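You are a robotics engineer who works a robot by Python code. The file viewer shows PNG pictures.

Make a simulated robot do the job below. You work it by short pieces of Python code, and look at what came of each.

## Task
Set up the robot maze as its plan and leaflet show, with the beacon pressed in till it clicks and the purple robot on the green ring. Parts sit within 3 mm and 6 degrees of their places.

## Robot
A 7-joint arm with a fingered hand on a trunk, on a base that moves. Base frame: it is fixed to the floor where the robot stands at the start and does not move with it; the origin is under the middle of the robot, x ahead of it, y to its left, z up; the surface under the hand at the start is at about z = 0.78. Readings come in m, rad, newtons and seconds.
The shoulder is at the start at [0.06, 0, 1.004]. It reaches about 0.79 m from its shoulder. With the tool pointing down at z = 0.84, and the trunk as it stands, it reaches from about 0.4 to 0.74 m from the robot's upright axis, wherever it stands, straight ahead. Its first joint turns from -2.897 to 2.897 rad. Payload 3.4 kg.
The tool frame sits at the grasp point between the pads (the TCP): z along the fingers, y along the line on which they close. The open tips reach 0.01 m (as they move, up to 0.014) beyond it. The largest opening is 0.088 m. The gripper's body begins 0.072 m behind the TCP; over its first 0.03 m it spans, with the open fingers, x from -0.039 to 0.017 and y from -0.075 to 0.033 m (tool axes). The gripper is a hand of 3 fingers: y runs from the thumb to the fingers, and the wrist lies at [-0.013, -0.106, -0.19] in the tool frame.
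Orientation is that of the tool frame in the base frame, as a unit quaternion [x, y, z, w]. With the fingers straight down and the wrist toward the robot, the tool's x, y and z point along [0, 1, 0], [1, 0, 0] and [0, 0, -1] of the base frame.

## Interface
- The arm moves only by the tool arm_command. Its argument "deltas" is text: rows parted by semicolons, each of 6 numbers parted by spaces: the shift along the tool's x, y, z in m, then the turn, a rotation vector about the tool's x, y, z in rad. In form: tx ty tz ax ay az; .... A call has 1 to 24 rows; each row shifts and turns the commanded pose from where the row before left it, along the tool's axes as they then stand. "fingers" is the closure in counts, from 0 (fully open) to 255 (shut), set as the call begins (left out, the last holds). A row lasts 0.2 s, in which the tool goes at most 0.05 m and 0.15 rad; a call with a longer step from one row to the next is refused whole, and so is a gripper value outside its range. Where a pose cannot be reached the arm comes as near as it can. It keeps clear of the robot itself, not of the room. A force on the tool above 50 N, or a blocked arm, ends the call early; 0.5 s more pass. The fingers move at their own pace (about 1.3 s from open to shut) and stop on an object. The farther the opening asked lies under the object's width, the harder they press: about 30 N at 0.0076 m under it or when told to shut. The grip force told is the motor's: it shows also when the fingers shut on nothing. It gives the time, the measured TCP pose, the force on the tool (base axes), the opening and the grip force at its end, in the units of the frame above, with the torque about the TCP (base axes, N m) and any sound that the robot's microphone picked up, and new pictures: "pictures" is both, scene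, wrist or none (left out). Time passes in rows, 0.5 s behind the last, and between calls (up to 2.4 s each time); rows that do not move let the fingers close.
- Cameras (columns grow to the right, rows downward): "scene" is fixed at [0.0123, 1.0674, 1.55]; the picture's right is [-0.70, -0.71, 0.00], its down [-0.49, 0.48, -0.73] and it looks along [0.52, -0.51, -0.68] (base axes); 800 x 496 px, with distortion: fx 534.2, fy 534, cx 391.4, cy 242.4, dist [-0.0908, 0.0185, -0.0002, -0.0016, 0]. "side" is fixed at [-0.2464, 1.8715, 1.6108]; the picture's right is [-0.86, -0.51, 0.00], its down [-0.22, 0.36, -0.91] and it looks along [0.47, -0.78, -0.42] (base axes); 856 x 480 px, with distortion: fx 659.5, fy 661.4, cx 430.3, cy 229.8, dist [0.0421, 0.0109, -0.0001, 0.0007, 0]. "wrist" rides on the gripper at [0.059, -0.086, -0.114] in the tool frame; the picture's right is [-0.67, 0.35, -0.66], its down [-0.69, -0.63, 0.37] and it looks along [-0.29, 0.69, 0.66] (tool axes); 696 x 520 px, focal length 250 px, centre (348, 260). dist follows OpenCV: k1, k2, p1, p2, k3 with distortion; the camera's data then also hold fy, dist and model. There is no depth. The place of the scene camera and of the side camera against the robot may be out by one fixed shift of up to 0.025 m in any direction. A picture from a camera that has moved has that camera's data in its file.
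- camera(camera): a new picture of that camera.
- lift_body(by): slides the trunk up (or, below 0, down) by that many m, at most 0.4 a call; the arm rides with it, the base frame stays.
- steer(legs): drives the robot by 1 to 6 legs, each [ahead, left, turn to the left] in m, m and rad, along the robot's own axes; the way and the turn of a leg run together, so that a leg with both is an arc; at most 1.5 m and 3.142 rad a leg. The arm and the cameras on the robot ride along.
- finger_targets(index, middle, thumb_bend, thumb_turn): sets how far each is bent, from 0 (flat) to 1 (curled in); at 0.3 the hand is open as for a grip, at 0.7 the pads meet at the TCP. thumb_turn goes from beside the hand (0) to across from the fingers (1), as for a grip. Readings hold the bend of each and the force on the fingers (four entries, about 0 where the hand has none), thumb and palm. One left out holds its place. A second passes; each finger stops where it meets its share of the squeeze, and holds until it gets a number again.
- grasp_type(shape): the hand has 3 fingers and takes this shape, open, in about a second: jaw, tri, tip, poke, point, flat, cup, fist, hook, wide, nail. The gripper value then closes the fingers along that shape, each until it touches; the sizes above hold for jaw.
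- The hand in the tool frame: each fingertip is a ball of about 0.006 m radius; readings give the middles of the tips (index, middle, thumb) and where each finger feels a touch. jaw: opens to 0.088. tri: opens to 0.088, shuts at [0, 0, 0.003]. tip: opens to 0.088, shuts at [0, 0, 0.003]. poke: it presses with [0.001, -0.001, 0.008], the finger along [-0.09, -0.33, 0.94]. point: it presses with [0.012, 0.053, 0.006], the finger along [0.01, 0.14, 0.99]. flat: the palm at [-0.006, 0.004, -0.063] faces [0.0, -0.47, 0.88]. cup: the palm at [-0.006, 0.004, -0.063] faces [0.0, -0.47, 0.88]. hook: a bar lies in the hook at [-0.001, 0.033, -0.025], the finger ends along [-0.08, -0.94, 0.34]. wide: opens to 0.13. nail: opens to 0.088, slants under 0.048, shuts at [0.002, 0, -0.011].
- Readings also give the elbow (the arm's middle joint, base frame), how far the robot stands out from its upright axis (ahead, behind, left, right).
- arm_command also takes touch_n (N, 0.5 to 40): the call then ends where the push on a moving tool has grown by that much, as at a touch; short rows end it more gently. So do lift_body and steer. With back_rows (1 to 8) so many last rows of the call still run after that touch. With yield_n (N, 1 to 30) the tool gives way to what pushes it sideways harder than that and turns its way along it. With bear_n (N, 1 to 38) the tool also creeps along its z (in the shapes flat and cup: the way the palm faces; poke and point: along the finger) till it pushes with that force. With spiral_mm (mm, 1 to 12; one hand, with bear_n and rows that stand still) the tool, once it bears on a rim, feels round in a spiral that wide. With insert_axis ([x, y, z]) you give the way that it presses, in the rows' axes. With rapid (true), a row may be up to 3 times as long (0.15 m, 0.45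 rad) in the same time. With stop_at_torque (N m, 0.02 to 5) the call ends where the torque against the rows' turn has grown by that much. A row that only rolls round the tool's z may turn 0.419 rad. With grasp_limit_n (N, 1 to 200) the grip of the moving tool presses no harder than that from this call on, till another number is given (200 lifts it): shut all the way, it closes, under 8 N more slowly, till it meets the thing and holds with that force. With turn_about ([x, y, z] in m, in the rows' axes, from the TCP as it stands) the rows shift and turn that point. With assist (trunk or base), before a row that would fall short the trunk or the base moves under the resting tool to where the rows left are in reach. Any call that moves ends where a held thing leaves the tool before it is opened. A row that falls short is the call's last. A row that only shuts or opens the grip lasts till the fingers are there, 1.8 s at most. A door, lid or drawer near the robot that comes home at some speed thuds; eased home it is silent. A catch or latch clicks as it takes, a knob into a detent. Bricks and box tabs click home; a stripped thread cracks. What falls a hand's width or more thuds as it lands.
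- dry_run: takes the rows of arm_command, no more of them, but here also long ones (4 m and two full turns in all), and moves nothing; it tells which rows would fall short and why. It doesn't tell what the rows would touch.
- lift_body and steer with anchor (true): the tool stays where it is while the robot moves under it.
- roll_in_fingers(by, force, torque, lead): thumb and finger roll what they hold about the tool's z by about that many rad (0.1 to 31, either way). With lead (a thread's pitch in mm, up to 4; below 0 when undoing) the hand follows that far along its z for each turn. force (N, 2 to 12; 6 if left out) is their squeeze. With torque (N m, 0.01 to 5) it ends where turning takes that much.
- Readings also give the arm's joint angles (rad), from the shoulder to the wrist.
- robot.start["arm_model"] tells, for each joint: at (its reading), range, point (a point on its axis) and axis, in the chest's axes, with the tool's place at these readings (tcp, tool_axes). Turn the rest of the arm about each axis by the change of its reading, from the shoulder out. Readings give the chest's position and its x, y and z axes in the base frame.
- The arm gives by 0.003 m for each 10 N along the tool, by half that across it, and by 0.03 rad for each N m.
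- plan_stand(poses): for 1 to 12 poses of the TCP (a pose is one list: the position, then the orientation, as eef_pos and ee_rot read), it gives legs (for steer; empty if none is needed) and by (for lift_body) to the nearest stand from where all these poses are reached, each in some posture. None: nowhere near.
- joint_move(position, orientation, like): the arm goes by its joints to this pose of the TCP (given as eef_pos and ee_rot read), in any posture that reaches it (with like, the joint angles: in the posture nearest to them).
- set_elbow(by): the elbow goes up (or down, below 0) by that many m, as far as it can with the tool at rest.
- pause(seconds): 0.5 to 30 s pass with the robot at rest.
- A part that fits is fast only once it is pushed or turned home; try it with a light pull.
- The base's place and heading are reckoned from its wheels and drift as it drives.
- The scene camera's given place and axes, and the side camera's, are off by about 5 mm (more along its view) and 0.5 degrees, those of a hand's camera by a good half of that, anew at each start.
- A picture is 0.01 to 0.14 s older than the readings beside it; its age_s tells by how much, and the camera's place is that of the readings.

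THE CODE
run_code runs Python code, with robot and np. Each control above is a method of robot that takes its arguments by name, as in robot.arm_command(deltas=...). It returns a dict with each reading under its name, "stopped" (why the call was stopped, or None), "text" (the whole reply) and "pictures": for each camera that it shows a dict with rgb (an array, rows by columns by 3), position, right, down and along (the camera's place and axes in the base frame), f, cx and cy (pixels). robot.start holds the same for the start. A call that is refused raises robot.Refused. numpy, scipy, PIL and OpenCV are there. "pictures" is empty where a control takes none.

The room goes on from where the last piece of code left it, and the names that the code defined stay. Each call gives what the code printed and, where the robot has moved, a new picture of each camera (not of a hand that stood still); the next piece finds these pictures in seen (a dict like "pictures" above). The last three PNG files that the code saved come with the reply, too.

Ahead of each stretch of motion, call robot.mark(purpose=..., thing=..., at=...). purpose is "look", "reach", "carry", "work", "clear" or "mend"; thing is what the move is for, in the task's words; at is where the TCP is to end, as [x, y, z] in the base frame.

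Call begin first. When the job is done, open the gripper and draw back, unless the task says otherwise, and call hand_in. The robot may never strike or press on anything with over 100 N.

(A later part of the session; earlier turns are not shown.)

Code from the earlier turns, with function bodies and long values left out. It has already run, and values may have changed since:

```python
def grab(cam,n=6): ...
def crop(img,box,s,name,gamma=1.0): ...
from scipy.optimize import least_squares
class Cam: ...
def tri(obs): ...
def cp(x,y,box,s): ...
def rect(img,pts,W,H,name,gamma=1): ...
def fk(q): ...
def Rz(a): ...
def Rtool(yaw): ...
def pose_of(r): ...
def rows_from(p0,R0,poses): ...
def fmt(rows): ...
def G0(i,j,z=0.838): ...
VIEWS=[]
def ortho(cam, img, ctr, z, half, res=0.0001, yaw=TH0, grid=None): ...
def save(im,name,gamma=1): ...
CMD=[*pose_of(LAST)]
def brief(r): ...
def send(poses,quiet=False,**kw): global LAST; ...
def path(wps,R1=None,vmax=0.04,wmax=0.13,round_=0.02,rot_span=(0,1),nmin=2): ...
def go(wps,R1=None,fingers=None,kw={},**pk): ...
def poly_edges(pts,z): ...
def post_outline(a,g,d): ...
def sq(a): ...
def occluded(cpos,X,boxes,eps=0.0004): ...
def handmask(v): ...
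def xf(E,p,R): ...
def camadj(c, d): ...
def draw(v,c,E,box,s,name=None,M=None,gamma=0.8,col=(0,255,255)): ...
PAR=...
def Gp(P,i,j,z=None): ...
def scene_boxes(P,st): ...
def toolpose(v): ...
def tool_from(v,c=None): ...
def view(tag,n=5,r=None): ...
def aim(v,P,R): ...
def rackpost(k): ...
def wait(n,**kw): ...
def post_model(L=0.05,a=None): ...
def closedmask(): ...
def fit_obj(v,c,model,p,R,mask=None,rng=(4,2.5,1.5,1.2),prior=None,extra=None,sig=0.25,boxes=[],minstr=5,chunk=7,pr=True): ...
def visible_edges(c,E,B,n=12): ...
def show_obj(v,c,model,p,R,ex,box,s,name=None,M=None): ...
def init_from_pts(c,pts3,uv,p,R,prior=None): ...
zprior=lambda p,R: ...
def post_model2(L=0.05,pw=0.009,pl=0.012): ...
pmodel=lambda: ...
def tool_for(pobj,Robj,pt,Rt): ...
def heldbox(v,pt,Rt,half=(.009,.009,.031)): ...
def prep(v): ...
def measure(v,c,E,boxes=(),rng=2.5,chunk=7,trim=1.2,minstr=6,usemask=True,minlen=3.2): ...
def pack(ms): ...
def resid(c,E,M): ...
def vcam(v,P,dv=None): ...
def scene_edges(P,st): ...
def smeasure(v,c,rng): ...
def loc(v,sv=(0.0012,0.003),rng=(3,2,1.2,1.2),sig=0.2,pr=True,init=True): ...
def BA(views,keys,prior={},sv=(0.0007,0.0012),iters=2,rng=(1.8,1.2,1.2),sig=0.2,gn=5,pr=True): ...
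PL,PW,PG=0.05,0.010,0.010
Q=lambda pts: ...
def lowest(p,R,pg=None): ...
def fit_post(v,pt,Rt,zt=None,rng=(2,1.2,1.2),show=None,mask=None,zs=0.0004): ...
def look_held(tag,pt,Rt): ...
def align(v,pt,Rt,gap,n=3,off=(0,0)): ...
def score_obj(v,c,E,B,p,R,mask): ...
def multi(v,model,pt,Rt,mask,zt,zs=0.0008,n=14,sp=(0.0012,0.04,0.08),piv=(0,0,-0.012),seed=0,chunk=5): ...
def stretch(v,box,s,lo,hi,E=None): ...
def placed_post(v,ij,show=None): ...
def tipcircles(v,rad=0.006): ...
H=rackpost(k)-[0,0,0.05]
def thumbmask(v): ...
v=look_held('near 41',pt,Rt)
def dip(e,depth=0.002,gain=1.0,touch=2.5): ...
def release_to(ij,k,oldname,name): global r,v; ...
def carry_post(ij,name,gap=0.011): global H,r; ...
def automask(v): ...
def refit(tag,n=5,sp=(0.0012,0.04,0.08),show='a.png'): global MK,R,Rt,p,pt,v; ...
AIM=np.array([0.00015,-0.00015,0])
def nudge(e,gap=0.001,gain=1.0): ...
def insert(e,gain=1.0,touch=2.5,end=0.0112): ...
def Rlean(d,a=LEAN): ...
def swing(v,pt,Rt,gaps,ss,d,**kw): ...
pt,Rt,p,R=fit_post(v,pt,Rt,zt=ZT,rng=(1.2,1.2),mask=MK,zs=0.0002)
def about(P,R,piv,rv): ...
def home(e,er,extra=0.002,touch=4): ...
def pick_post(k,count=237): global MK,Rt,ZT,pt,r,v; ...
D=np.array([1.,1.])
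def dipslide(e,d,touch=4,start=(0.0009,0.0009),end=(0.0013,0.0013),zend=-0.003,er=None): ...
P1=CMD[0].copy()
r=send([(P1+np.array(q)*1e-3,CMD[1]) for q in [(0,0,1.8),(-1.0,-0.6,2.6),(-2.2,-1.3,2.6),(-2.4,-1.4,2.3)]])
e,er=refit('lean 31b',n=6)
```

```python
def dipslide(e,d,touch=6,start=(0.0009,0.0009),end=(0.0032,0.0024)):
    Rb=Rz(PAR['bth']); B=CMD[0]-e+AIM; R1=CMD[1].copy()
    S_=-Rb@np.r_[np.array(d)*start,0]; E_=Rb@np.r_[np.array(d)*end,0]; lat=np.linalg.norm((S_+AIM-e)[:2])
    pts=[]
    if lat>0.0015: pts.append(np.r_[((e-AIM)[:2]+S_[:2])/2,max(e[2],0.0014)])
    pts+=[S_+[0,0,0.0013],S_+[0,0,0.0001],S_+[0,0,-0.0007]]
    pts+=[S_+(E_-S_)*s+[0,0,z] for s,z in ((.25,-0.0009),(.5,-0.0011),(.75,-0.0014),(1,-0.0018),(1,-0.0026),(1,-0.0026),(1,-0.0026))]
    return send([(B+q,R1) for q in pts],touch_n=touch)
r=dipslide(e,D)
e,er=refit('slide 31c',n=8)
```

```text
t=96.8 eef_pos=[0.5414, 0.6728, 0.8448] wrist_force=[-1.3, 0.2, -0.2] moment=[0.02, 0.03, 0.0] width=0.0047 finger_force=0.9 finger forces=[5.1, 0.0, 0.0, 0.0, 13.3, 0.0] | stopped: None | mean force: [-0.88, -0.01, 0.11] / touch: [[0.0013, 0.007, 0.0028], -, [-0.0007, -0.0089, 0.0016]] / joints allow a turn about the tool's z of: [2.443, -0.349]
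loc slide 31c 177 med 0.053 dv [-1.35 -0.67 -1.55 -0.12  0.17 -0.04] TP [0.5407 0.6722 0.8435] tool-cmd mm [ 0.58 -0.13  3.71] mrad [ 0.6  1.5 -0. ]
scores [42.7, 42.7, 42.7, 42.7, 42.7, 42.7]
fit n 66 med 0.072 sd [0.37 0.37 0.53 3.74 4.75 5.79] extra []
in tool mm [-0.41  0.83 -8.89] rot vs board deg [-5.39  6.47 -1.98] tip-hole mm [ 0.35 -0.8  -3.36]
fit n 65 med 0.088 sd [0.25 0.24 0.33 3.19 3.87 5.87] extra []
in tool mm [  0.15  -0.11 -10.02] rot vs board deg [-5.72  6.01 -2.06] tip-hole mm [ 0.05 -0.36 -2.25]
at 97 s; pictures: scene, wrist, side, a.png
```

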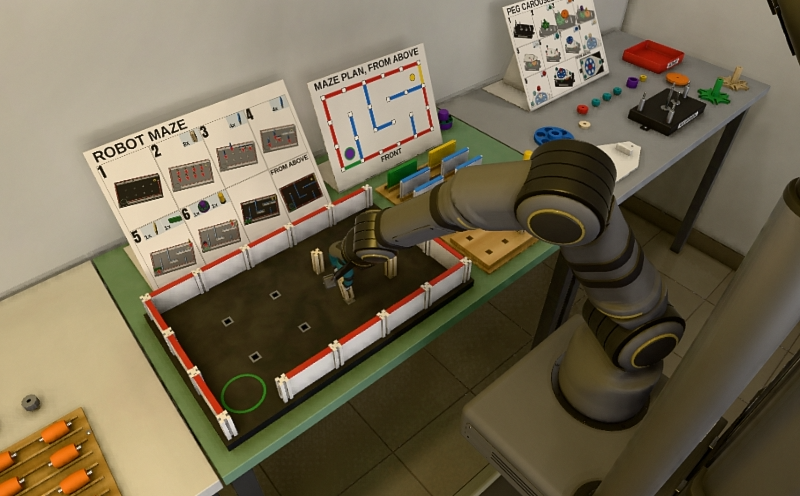

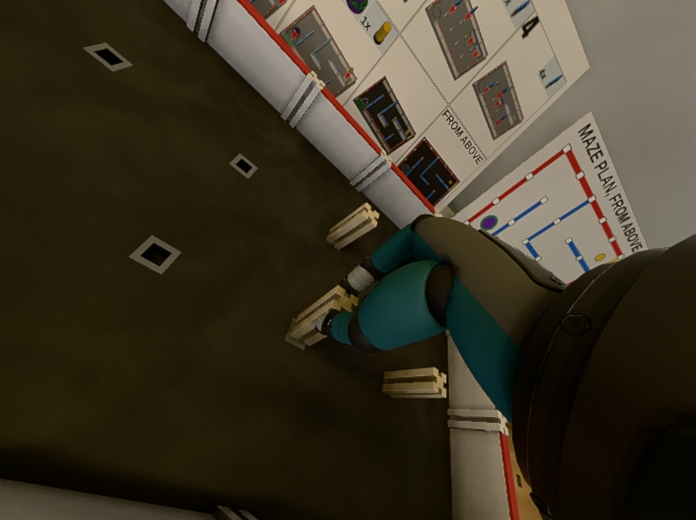

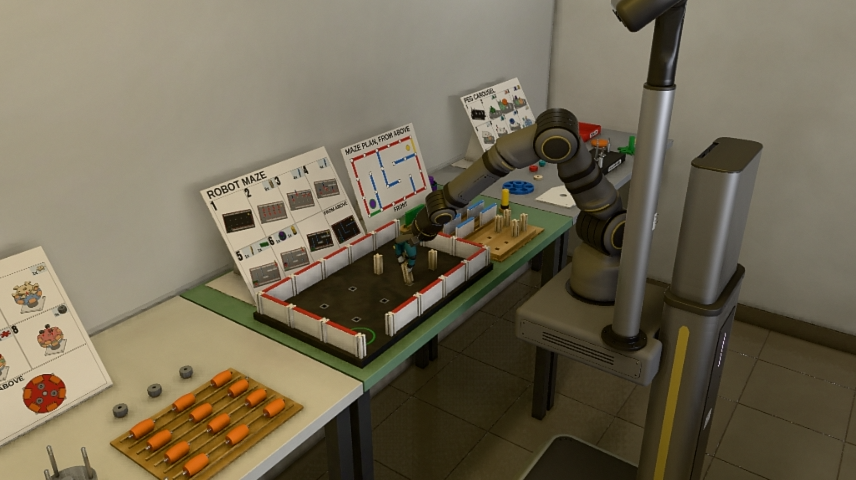

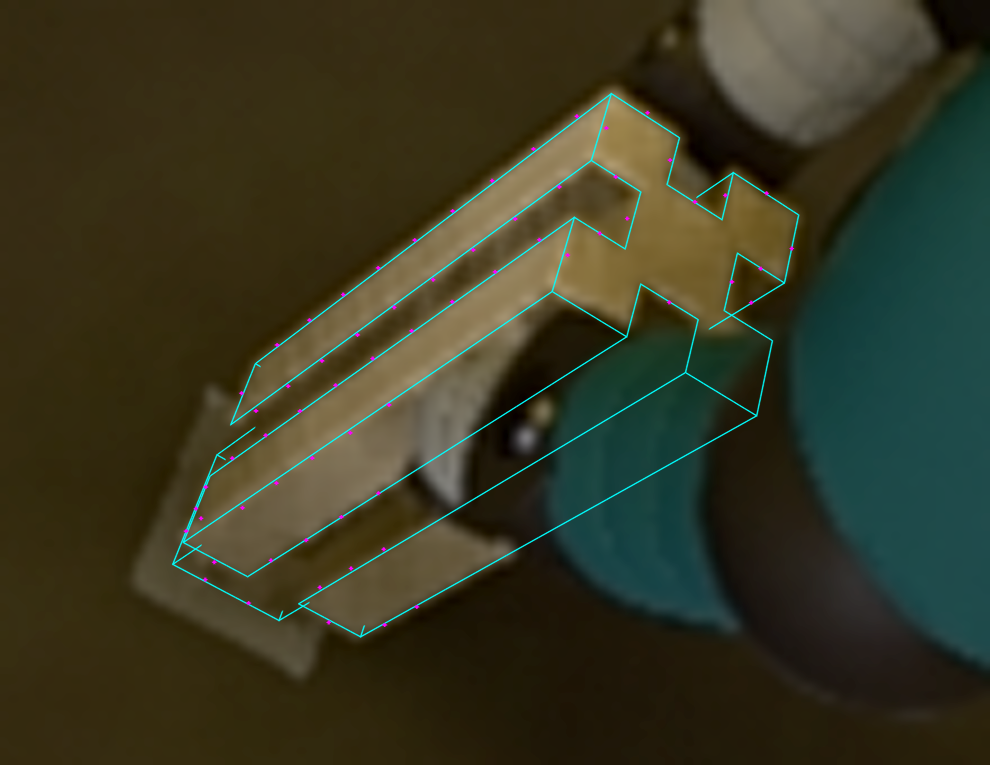

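```python
def home(e,er,extra=0.0015,touch=5,back=0.4):
    P1,R1=CMD[0].copy(),CMD[1].copy(); Dz=PG+e[2]+extra
    piv=P1+(p+R@[0,0,-PL-PG]-v['TP']); ps=[]
    for s,w in ((0.1,.3),(0.3,.7),(0.58,1),(0.84,1),(0.95,1),(1,1),(1,1),(1,1)):
        P_,_=about(P1,R1,piv,-er*w); _,R_=about(P1,R1,piv,-er*w*np.array([1-back,1-back,1])); ps.append((P_-[0,0,Dz*s],R_))
    return send(ps,touch_n=touch)
r=home(e,er)
e,er=refit('home 31',n=4,show=None)
print('seated top in tool',v['TR'].T@(H+[0,0,0.05]-v['TP'])*1e3)
assert e[2]<-0.009
release_to((3,1),6,'fourth post','fifth post'); print(r['joint angles'])
pick_post(6)
```

```text
t=98.6 eef_pos=[0.5343, 0.668, 0.8341] wrist_force=[-1.0, -0.9, 5.4] moment=[-0.01, -0.02, 0.0] width=0.0048 finger_force=0.3 finger forces=[5.5, 0.0, 0.0, 0.1, 13.5, 0.0] | stopped: None | mean force: [0.5, -0.31, 3.46] / touch: [[0.0013, 0.0074, 0.0023], -, [-0.0009, -0.0085, 0.0021]] / joints allow a turn about the tool's z of: [2.793, -6.283]
loc home 31 142 med 0.059 dv [-2.   -1.21 -1.79 -0.09 -2.35  0.23] TP [0.5353 0.671  0.8356] tool-cmd mm [0.44 3.52 4.31] mrad [ 3.8 -0.1  2.7]
scores [44.1, 44.1, 21.5, 10.1]
fit n 63 med 0.069 sd [0.44 0.35 0.56 4.08 5.14 5.37] extra []
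in tool mm [-0.77  0.46 -9.84] rot vs board deg [ 0.14  0.26 -0.35] tip-hole mm [  0.4    2.79 -11.06]
fit n 63 med 0.069 sd [0.26 0.21 0.32 3.34 4.06 5.24] extra []
in tool mm [ -0.52   0.05 -10.32] rot vs board deg [-0.03  0.07 -0.42] tip-hole mm [  0.22   2.92 -10.58]
seated top in tool [ -3.4089   0.4238 -11.1106]
t=104.8 eef_pos=[0.4233, 0.2818, 0.861] wrist_force=[0.6, 0.4, 0.2] moment=[0.0, 0.03, -0.01] width=0.0295 finger_force=0.1 finger forces=[0.0, 0.0, 0.0, 0.0, 0.0, 0.0] | stopped: None | joints allow a turn about the tool's z of: [0.524, -2.967]
loc above r6 110 med 0.072 dv [-0.97 -0.35 -0.63  0.32  0.37 -0.61] TP [0.4232 0.2812 0.8622] tool-cmd mm [0.16 0.12 3.07] mrad [-0.6 -2.3  3.2]
[-1.194, -0.791, -1.768, 2.112, -0.775, 0.428, -0.211]
t=106.1 eef_pos=[0.4219, 0.2823, 0.8369] wrist_force=[-0.4, 0.3, -0.1] moment=[0.02, 0.02, 0.02] width=0.0295 finger_force=0.1 finger forces=[0.0, 0.0, 0.0, 0.0, 0.0, 0.0] | stopped: None | joints allow a turn about the tool's z of: [0.349, -2.967]
loc at r6 38 med 0.075 dv [-0.12  0.62 -0.61  0.33 -2.63 -0.03] TP [0.4217 0.2819 0.8374] tool-cmd mm [-0.24  0.89  3.3 ] mrad [ 1.  -3.5  7.6]
post in tool [-1.9186  0.4546 -8.7663]
t=108.2 eef_pos=[0.4226, 0.2826, 0.837] wrist_force=[-0.4, -0.3, -0.2] moment=[0.0, 0.0, -0.02] width=0.0102 finger_force=7.9 finger forces=[13.6, 0.0, 0.0, 0.1, 13.1, 0.0] | stopped: None | mean force: [0.16, 0.07, 0.16] / touch: [[0.0004, 0.007, 0.0024], -, [0.0003, -0.006, 0.0012]] / joints allow a turn about the tool's z of: [0.349, -2.967]
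[[0.0009, 0.0073, 0.0022], [-0.0065, -0.0017, -0.0485], [0.0007, -0.0085, 0.0011]]
loc grip r6 25 med 0.038 dv [ 0.79  0.18 -0.51 -2.17  0.46 -0.52] TP [0.4226 0.2822 0.8373] tool-cmd mm [0.3  1.81 3.24] mrad [-1.2 -3.6  4.6]
scores [41.0, 41.0, 41.0, 41.0, 41.0, 41.0]
in hand [-1.18  0.59 -9.14] [-1.92  1.48  0.08]
at 108 s; pictures: scene, wrist, side, a.png
```

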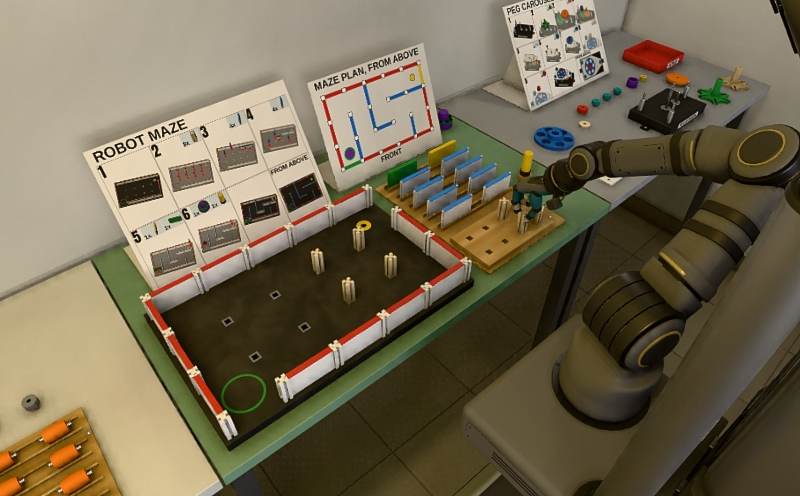

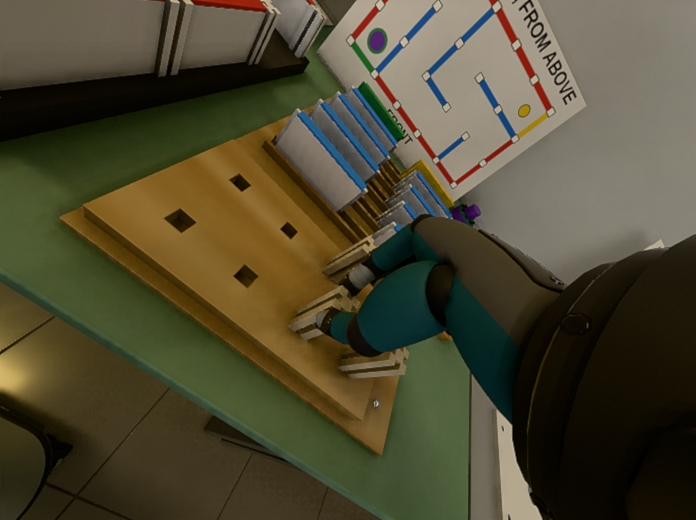

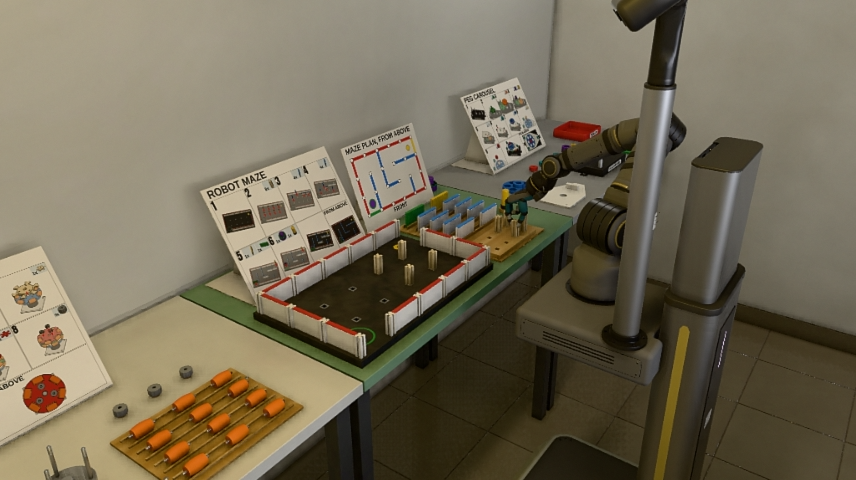

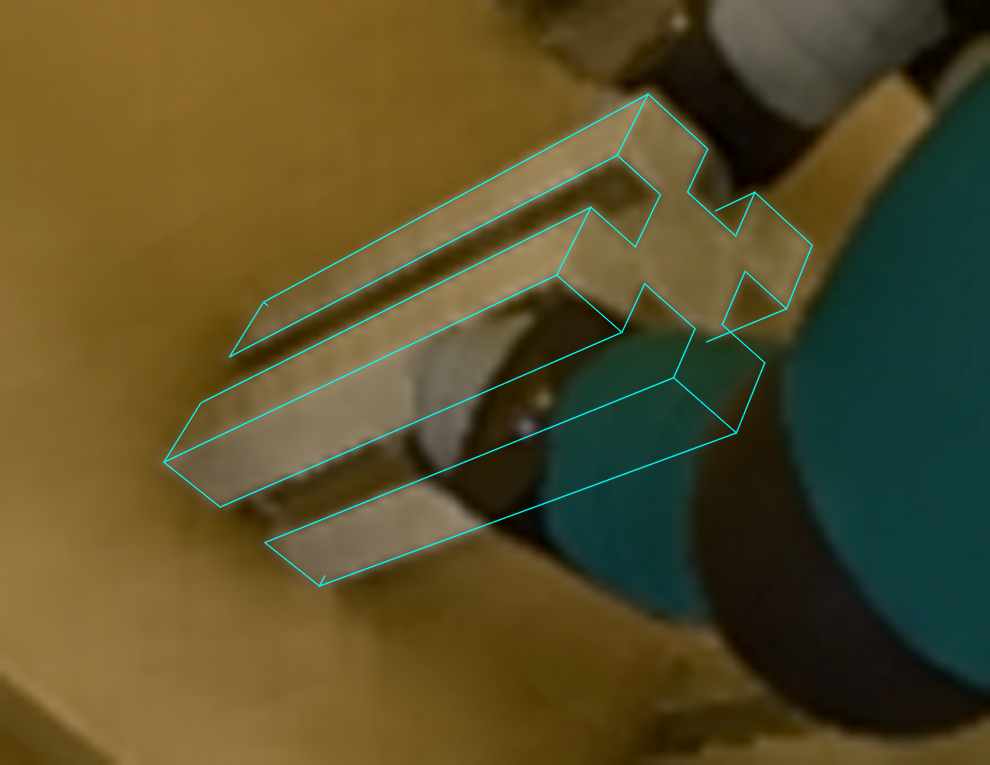

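```python
PAR['rh']=0.0112
_se=scene_edges
def scene_edges(P,st):
    E,names=_se(P,st); ex=[xf(poly_edges(sq(P['rh']),0),np.array([P['rx%d'%k],P['ry%d'%k],P['zr']-0.05]),Rz(P['bth'])) for k in range(8) if k not in st['rack'] and not st.get('noholes')]
    if ex: E=np.concatenate([E]+ex); names=names+[('h',0)]*(4*len(ex))
    return E,names
def loc(v,sv=(0.0012,0.003),rng=(2.5,1.5,1.2),sig=0.2,pr=True,nst=6,spread=0.001):
    E,_=scene_edges(PAR,v['st']); sw=np.repeat(sv,3); res=[]; rg=np.random.default_rng(1)
    starts=[v.get('dv',np.zeros(6))]+[np.r_[rg.normal(size=3)*spread,0,0,0]+v.get('dv',np.zeros(6)) for _ in range(nst)]
    for x in starts:
        for g in rng:
            M=smeasure(v,vcam(v,PAR,x),g); s_=sig*max(1,g/1.2)**1.5
            def f(x):
                e=resid(vcam(v,PAR,x),E,M)/s_
                return np.r_[np.sign(e)*np.sqrt(np.log1p(e*e)),x/sw]
            sol=least_squares(f,x,x_scale=1e-3); x=sol.x
        e=resid(vcam(v,PAR,x),E,M); res.append((np.sum(M['w']*np.exp(-(e/M['w']/0.25)**2)),x,M,e))
    res.sort(key=lambda a:-a[0]); sc,x,M,e=res[0]
    v['dv']=x; v['M']=M; v['TP'],v['TR']=tool_from(v)
    if pr: print('loc',v['tag'],len(e),'med %.3f'%np.median(abs(e)),'sc',[int(a[0]) for a in res[:4]],'dv',np.round(x*1e3,1),'TP',v['TP'],'tool-cmd',np.round((v['TP']-v['cmd'][0])*1e3,2))
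    return v['TP'],v['TR']
for w in VIEWS[-4:]: loc(w)
w=VIEWS[-2]; print('post in tool',w['TR'].T@(rackpost(6)-w['TP'])*1e3)
ZT=(w['TR'].T@(rackpost(6)-w['TP']))[2]-0.0005
v=VIEWS[-1]
carry_post((2,2),'fifth post',gap=0.008)
e,er=refit('hover 22',n=24,sp=(0.002,0.06,0.14))
```

```text
loc home 31 142 med 0.059 sc [103, 103, 103, 103] dv [-2.  -1.2 -1.8 -0.1 -2.3  0.2] TP [0.5353 0.671  0.8356] tool-cmd [0.44 3.52 4.31]
loc above r6 138 med 0.124 sc [72, 72, 72, 72] dv [-0.9 -0.3 -0.6  0.5  0.1 -0.6] TP [0.4233 0.2812 0.8622] tool-cmd [0.19 0.09 3.04]
loc at r6 67 med 0.159 sc [30, 30, 30, 30] dv [-0.5 -0.  -0.9 -2.  -1.   0.7] TP [0.4216 0.2823 0.8376] tool-cmd [-0.32  1.3   3.54]
loc grip r6 53 med 0.091 sc [31, 31, 31, 31] dv [ 0.9 -0.1 -0.3 -2.1  0.3 -1.1] TP [0.4229 0.2822 0.8373] tool-cmd [0.68 1.82 3.22]
post in tool [-2.3271  0.5762 -8.5295]
t=114.8 eef_pos=[0.6425, 0.7607, 0.8602] wrist_force=[-0.3, -0.2, 0.7] moment=[-0.05, -0.02, -0.02] width=0.0034 finger_force=0.8 finger forces=[11.7, 0.0, 0.0, 0.1, 3.9, 0.0] | stopped: None | touch: [[0.0005, 0.0074, 0.0034], -, [-0.0006, -0.0087, 0.0021]] / joints allow a turn about the tool's z of: [0.873, -1.571]
[[0.0016, 0.0084, 0.0032], [-0.0075, -0.0031, -0.0399], [0.0001, -0.0099, 0.0038]] [-1.147, 0.986, -0.981, 1.353, 0.721, 0.585, 0.169]
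loc hover 22 177 med 0.053 sc [145, 145, 145, 145] dv [ 1.1 -0.6  0.5  0.5 -0.4 -0.5] TP [0.6436 0.7602 0.8601] tool-cmd [0.42 0.82 4.73]
scores [40.9, 40.9, 40.9, 40.9, 40.9, 40.9]
fit n 62 med 0.103 sd [0.5  0.35 0.6  3.22 5.17 5.68] extra []
in tool mm [-0.08 -0.24 -8.69] rot vs board deg [-6.4   0.6  -1.92] tip-hole mm [ 0.52 -4.94 12.77]
fit n 62 med 0.100 sd [0.29 0.2  0.33 2.63 3.59 5.54] extra []
in tool mm [ 0.05 -0.46 -8.95] rot vs board deg [-6.45  0.49 -1.97] tip-hole mm [ 0.43 -4.85 13.03]
at 115 s; pictures: scene, wrist, side, a.png
```

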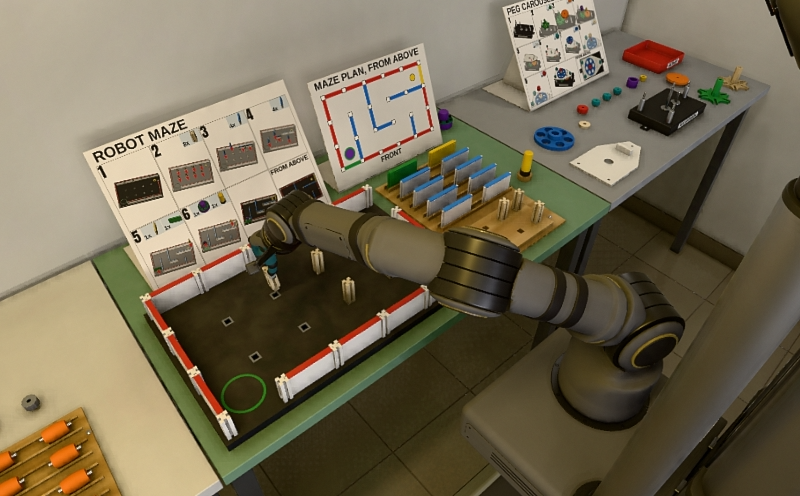

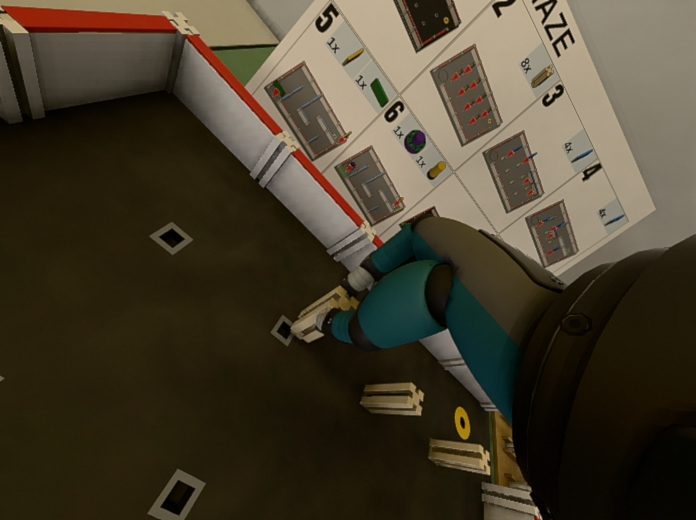

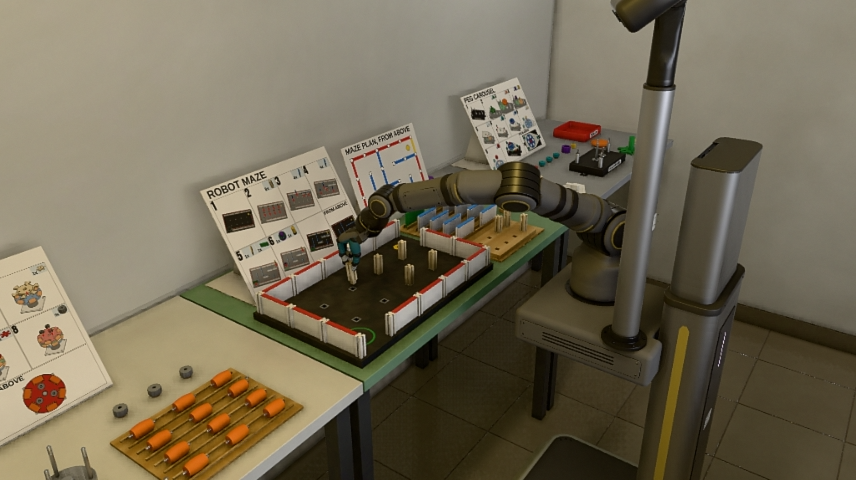

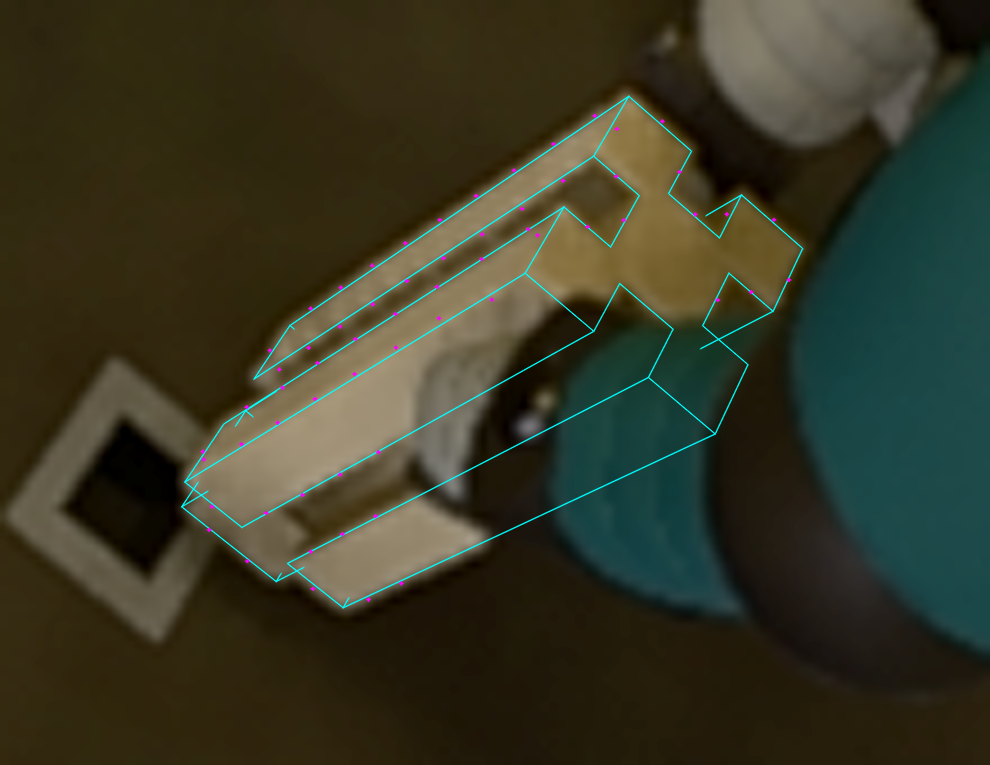

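```python
w=[x for x in VIEWS if x['tag']=='home 31'][0]; w['dv']=np.zeros(6); loc(w,nst=10)
draw(w,vcam(w,PAR),scene_edges(PAR,w['st'])[0],(0,0,520,520),2,'b.png')
placed_post(v,(3,2)); placed_post(v,(4,2))
D=np.array([1.,1.])
r=swing(v,pt,Rt,[.011,.009,.006,.004,.0022],[.15,.5,.85,1,1],D); print(r['fingertips'],r['joint angles'])
e,er=refit('lean 22',n=6)
```

```text
loc home 31 162 med 0.043 sc [130, 122, 104, 104] dv [ 0.3  0.5 -0.8 -0.3 -1.9  0.3] TP [0.535  0.6679 0.8356] tool-cmd [0.16 0.38 4.31]
post (3, 2) n 87 top off mm [ 0.62 -1.56 -1.35] rot [ 0.12  0.08 -0.27]
post (4, 2) n 88 top off mm [ 0.33 -0.99 -0.49] rot [-0.58 -0.05  1.33]
t=116.2 eef_pos=[0.6439, 0.7637, 0.8483] wrist_force=[0.4, -0.7, -0.1] moment=[0.0, 0.0, 0.02] width=0.0034 finger_force=0.5 finger forces=[11.5, 0.0, 0.1, 0.0, 4.1, 0.0] | stopped: None | touch: [[-0.0002, 0.0072, 0.0035], -, [-0.0015, -0.0081, 0.0024]] / joints allow a turn about the tool's z of: [0.873, -1.571]
[[0.0016, 0.0084, 0.0032], [-0.0075, -0.0031, -0.0399], [0.0001, -0.0099, 0.0038]] [-1.054, 0.97, -0.885, 1.321, 0.77, 0.604, 0.087]
loc lean 22 184 med 0.043 sc [148, 148, 148, 148] dv [-0.7 -0.1  0.6 -1.9  1.3  0.9] TP [0.6443 0.7629 0.8484] tool-cmd [-0.14  2.79  3.65]
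scores [37.9, 37.9, 37.9, 29.8, 29.8, 12.7]
fit n 60 med 0.094 sd [0.56 0.34 0.76 3.5  6.62 5.86] extra []
in tool mm [-0.07  0.12 -8.14] rot vs board deg [-3.99  4.01  0.24] tip-hole mm [-1.4  -0.22  0.38]
fit n 60 med 0.096 sd [0.28 0.18 0.37 2.81 4.2  5.52] extra []
in tool mm [ 0.28 -0.49 -8.85] rot vs board deg [-4.12  3.68  0.08] tip-hole mm [-1.62 -0.01  1.13]
at 116 s; pictures: scene, wrist, side, b.png, a.png
```

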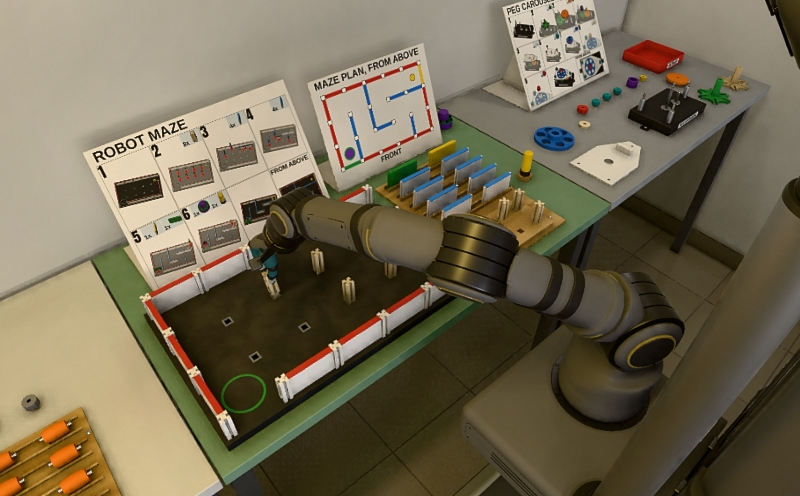

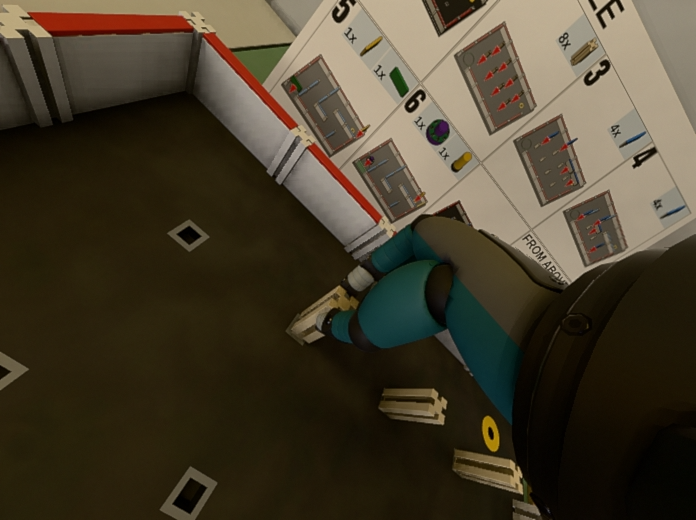

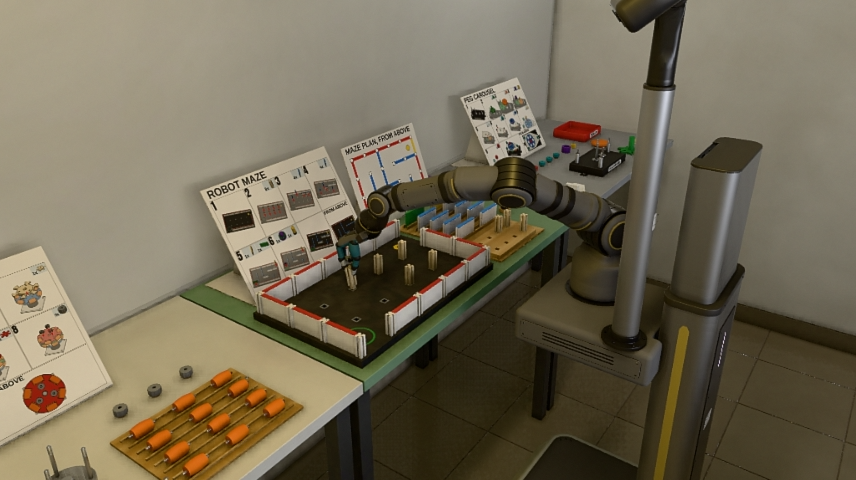

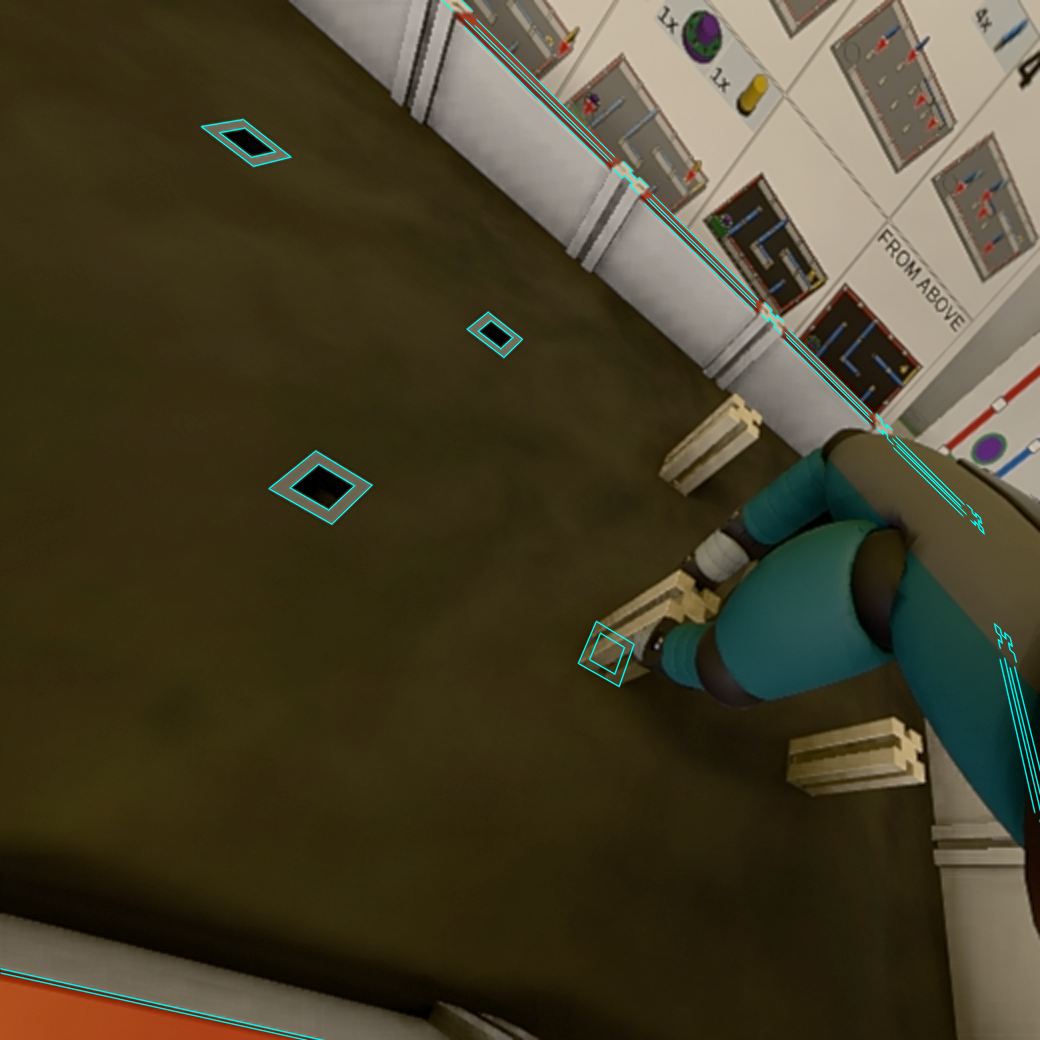

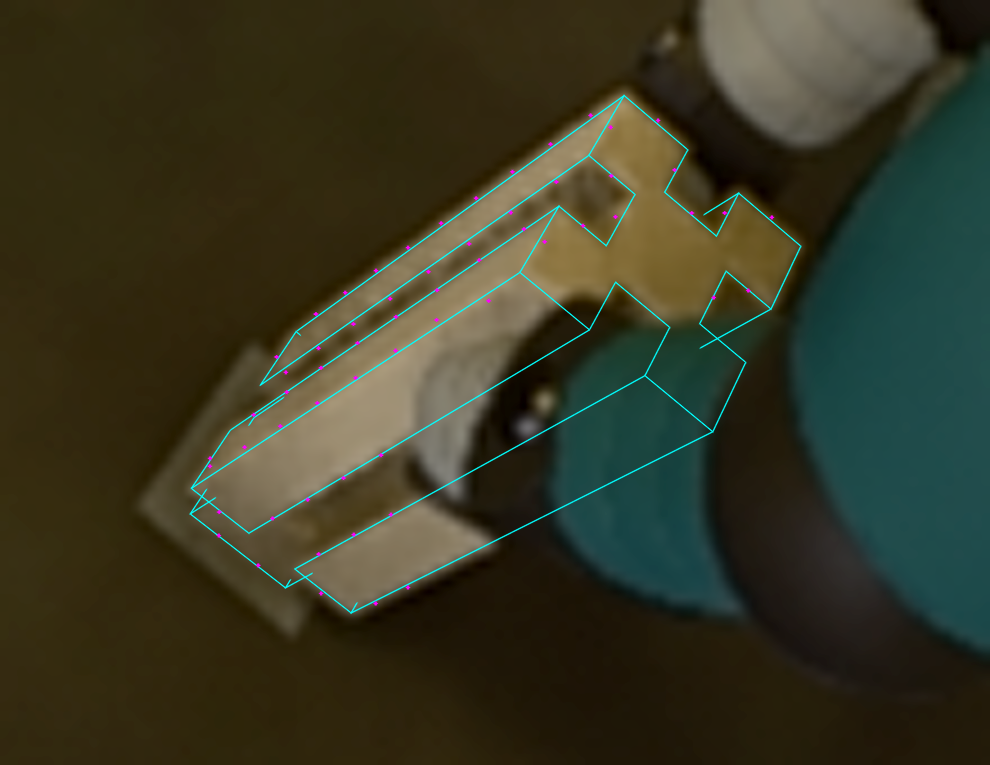

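```python
r=dipslide(e,D,start=(0.0015,0.0015),end=(0.0028,0.0026))
e,er=refit('slide 22',n=8)
```

```text
t=118.6 eef_pos=[0.6487, 0.7641, 0.8459] wrist_force=[-0.2, -0.2, 2.9] moment=[0.0, 0.01, 0.0] width=0.0025 finger_force=0.7 finger forces=[2.2, 0.0, 0.1, 0.1, 5.1, 0.0] | stopped: None | mean force: [-0.19, 0.81, 2.68] / touch: [[-0.0001, 0.008, 0.0033], -, [-0.0005, -0.0097, 0.0018]] / joints allow a turn about the tool's z of: [0.873, -1.396]
loc slide 22 171 med 0.055 sc [136, 136, 136, 136] dv [ 0.3 -0.1  0.5  0.1  1.2 -2. ] TP [0.6495 0.7631 0.8464] tool-cmd [0.29 0.76 5.38]
scores [43.0, 42.9, 42.9, 42.9, 22.3, 19.4]
fit n 65 med 0.072 sd [0.4  0.25 0.57 2.87 4.86 4.52] extra []
in tool mm [ 1.61  0.28 -9.38] rot vs board deg [-8.15  9.85 -0.72] tip-hole mm [-2.   -2.66  0.9 ]
fit n 65 med 0.075 sd [0.25 0.16 0.34 2.69 3.63 4.55] extra []
in tool mm [ 1.49  0.48 -9.14] rot vs board deg [-8.11  9.96 -0.69] tip-hole mm [-1.92 -2.73  0.66]
at 119 s; pictures: scene, wrist, side, a.png
```

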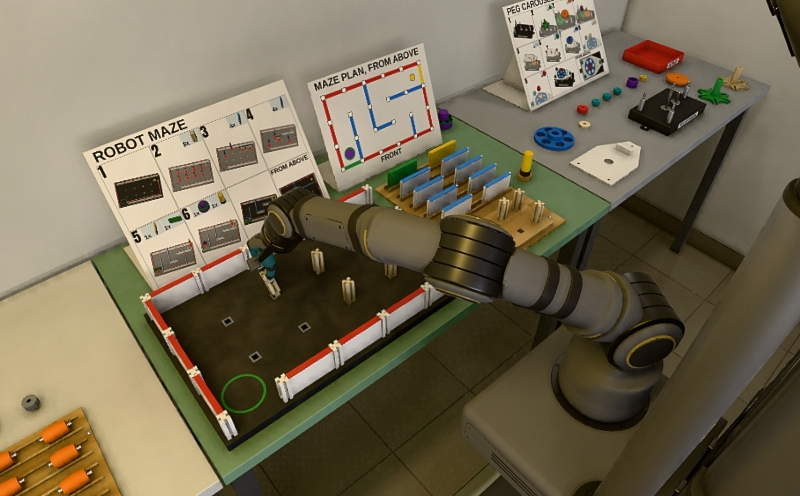

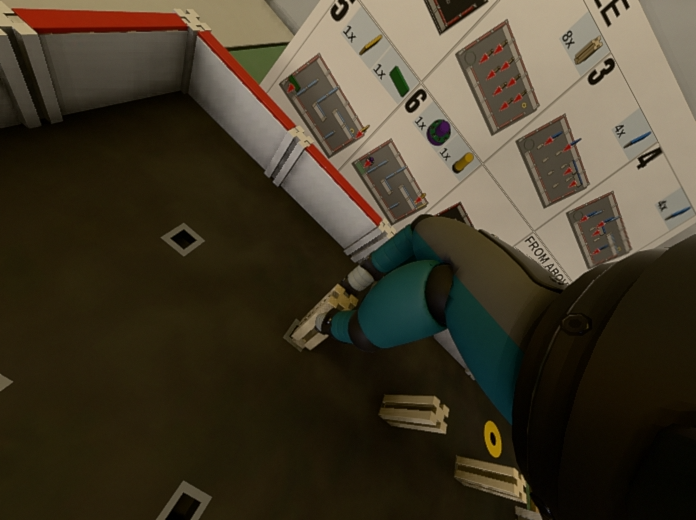

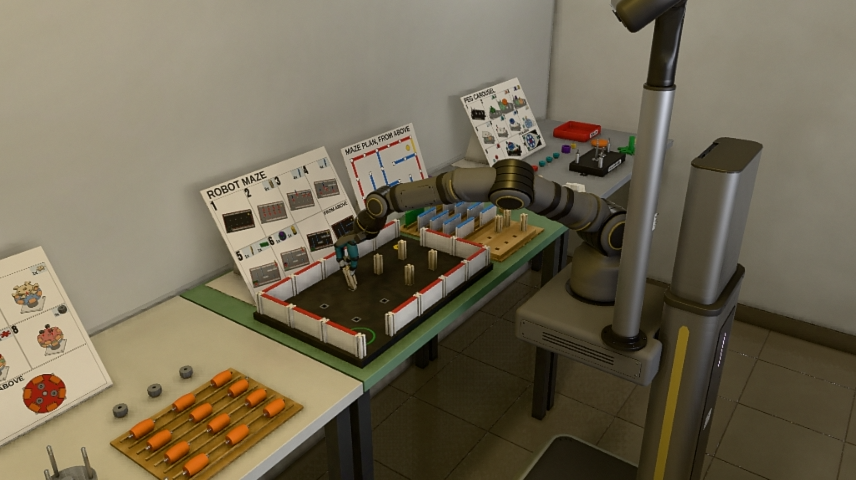

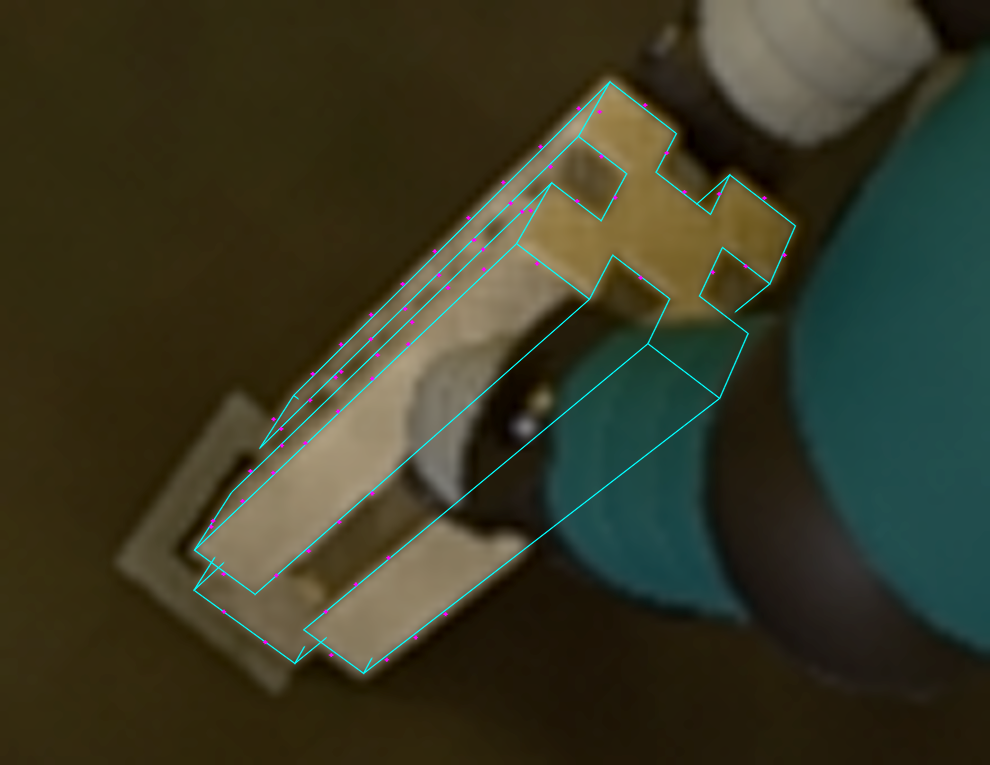

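```python
P1=CMD[0].copy()
r=send([(P1+np.array(q)*1e-3,CMD[1]) for q in [(0.1,0.2,1.3),(0.8,1.1,1.6),(1.8,2.3,1.5),(2.7,3.5,1.2),(3.3,4.2,0.6),(3.4,4.4,-0.3),(3.4,4.4,-1.0),(3.4,4.4,-1.0),(3.4,4.4,-1.0)]],touch_n=5)
print(r['fingertips'])
e,er=refit('slide 22b',n=12)
```

```text
t=120.6 eef_pos=[0.6522, 0.7688, 0.8455] wrist_force=[0.4, 0.5, 3.6] moment=[0.02, 0.04, -0.02] width=0.0022 finger_force=0.6 finger forces=[2.0, 0.0, 0.0, 0.0, 6.0, 0.1] | stopped: None | mean force: [0.17, 0.58, 3.34] / touch: [[0.0005, 0.0073, 0.0027], -, [-0.0008, -0.0093, 0.0034]] / joints allow a turn about the tool's z of: [0.873, -1.396]
[[0.0001, 0.009, 0.004], [-0.0075, -0.0031, -0.0399], [0.0001, -0.0099, 0.0038]]
loc slide 22b 159 med 0.053 sc [123, 123, 123, 123] dv [ 1.  -1.1  1.1 -0.4 -0.1 -0.3] TP [0.6523 0.7672 0.8449] tool-cmd [-0.3   0.45  4.94]
scores [41.8, 39.7, 39.7, 39.7, 39.7, 39.7]
fit n 64 med 0.101 sd [0.58 0.33 0.9  2.54 7.24 4.68] extra []
in tool mm [ 1.36  2.73 -7.35] rot vs board deg [-13.8   13.34  -5.8 ] tip-hole mm [-0.98 -3.85 -0.87]
fit n 62 med 0.071 sd [0.27 0.16 0.38 2.44 4.33 4.5 ] extra []
in tool mm [ 1.97  1.67 -8.93] rot vs board deg [-13.78  12.75  -5.94] tip-hole mm [-1.35 -3.3   0.66]
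at 121 s; pictures: scene, wrist, side, a.png
```

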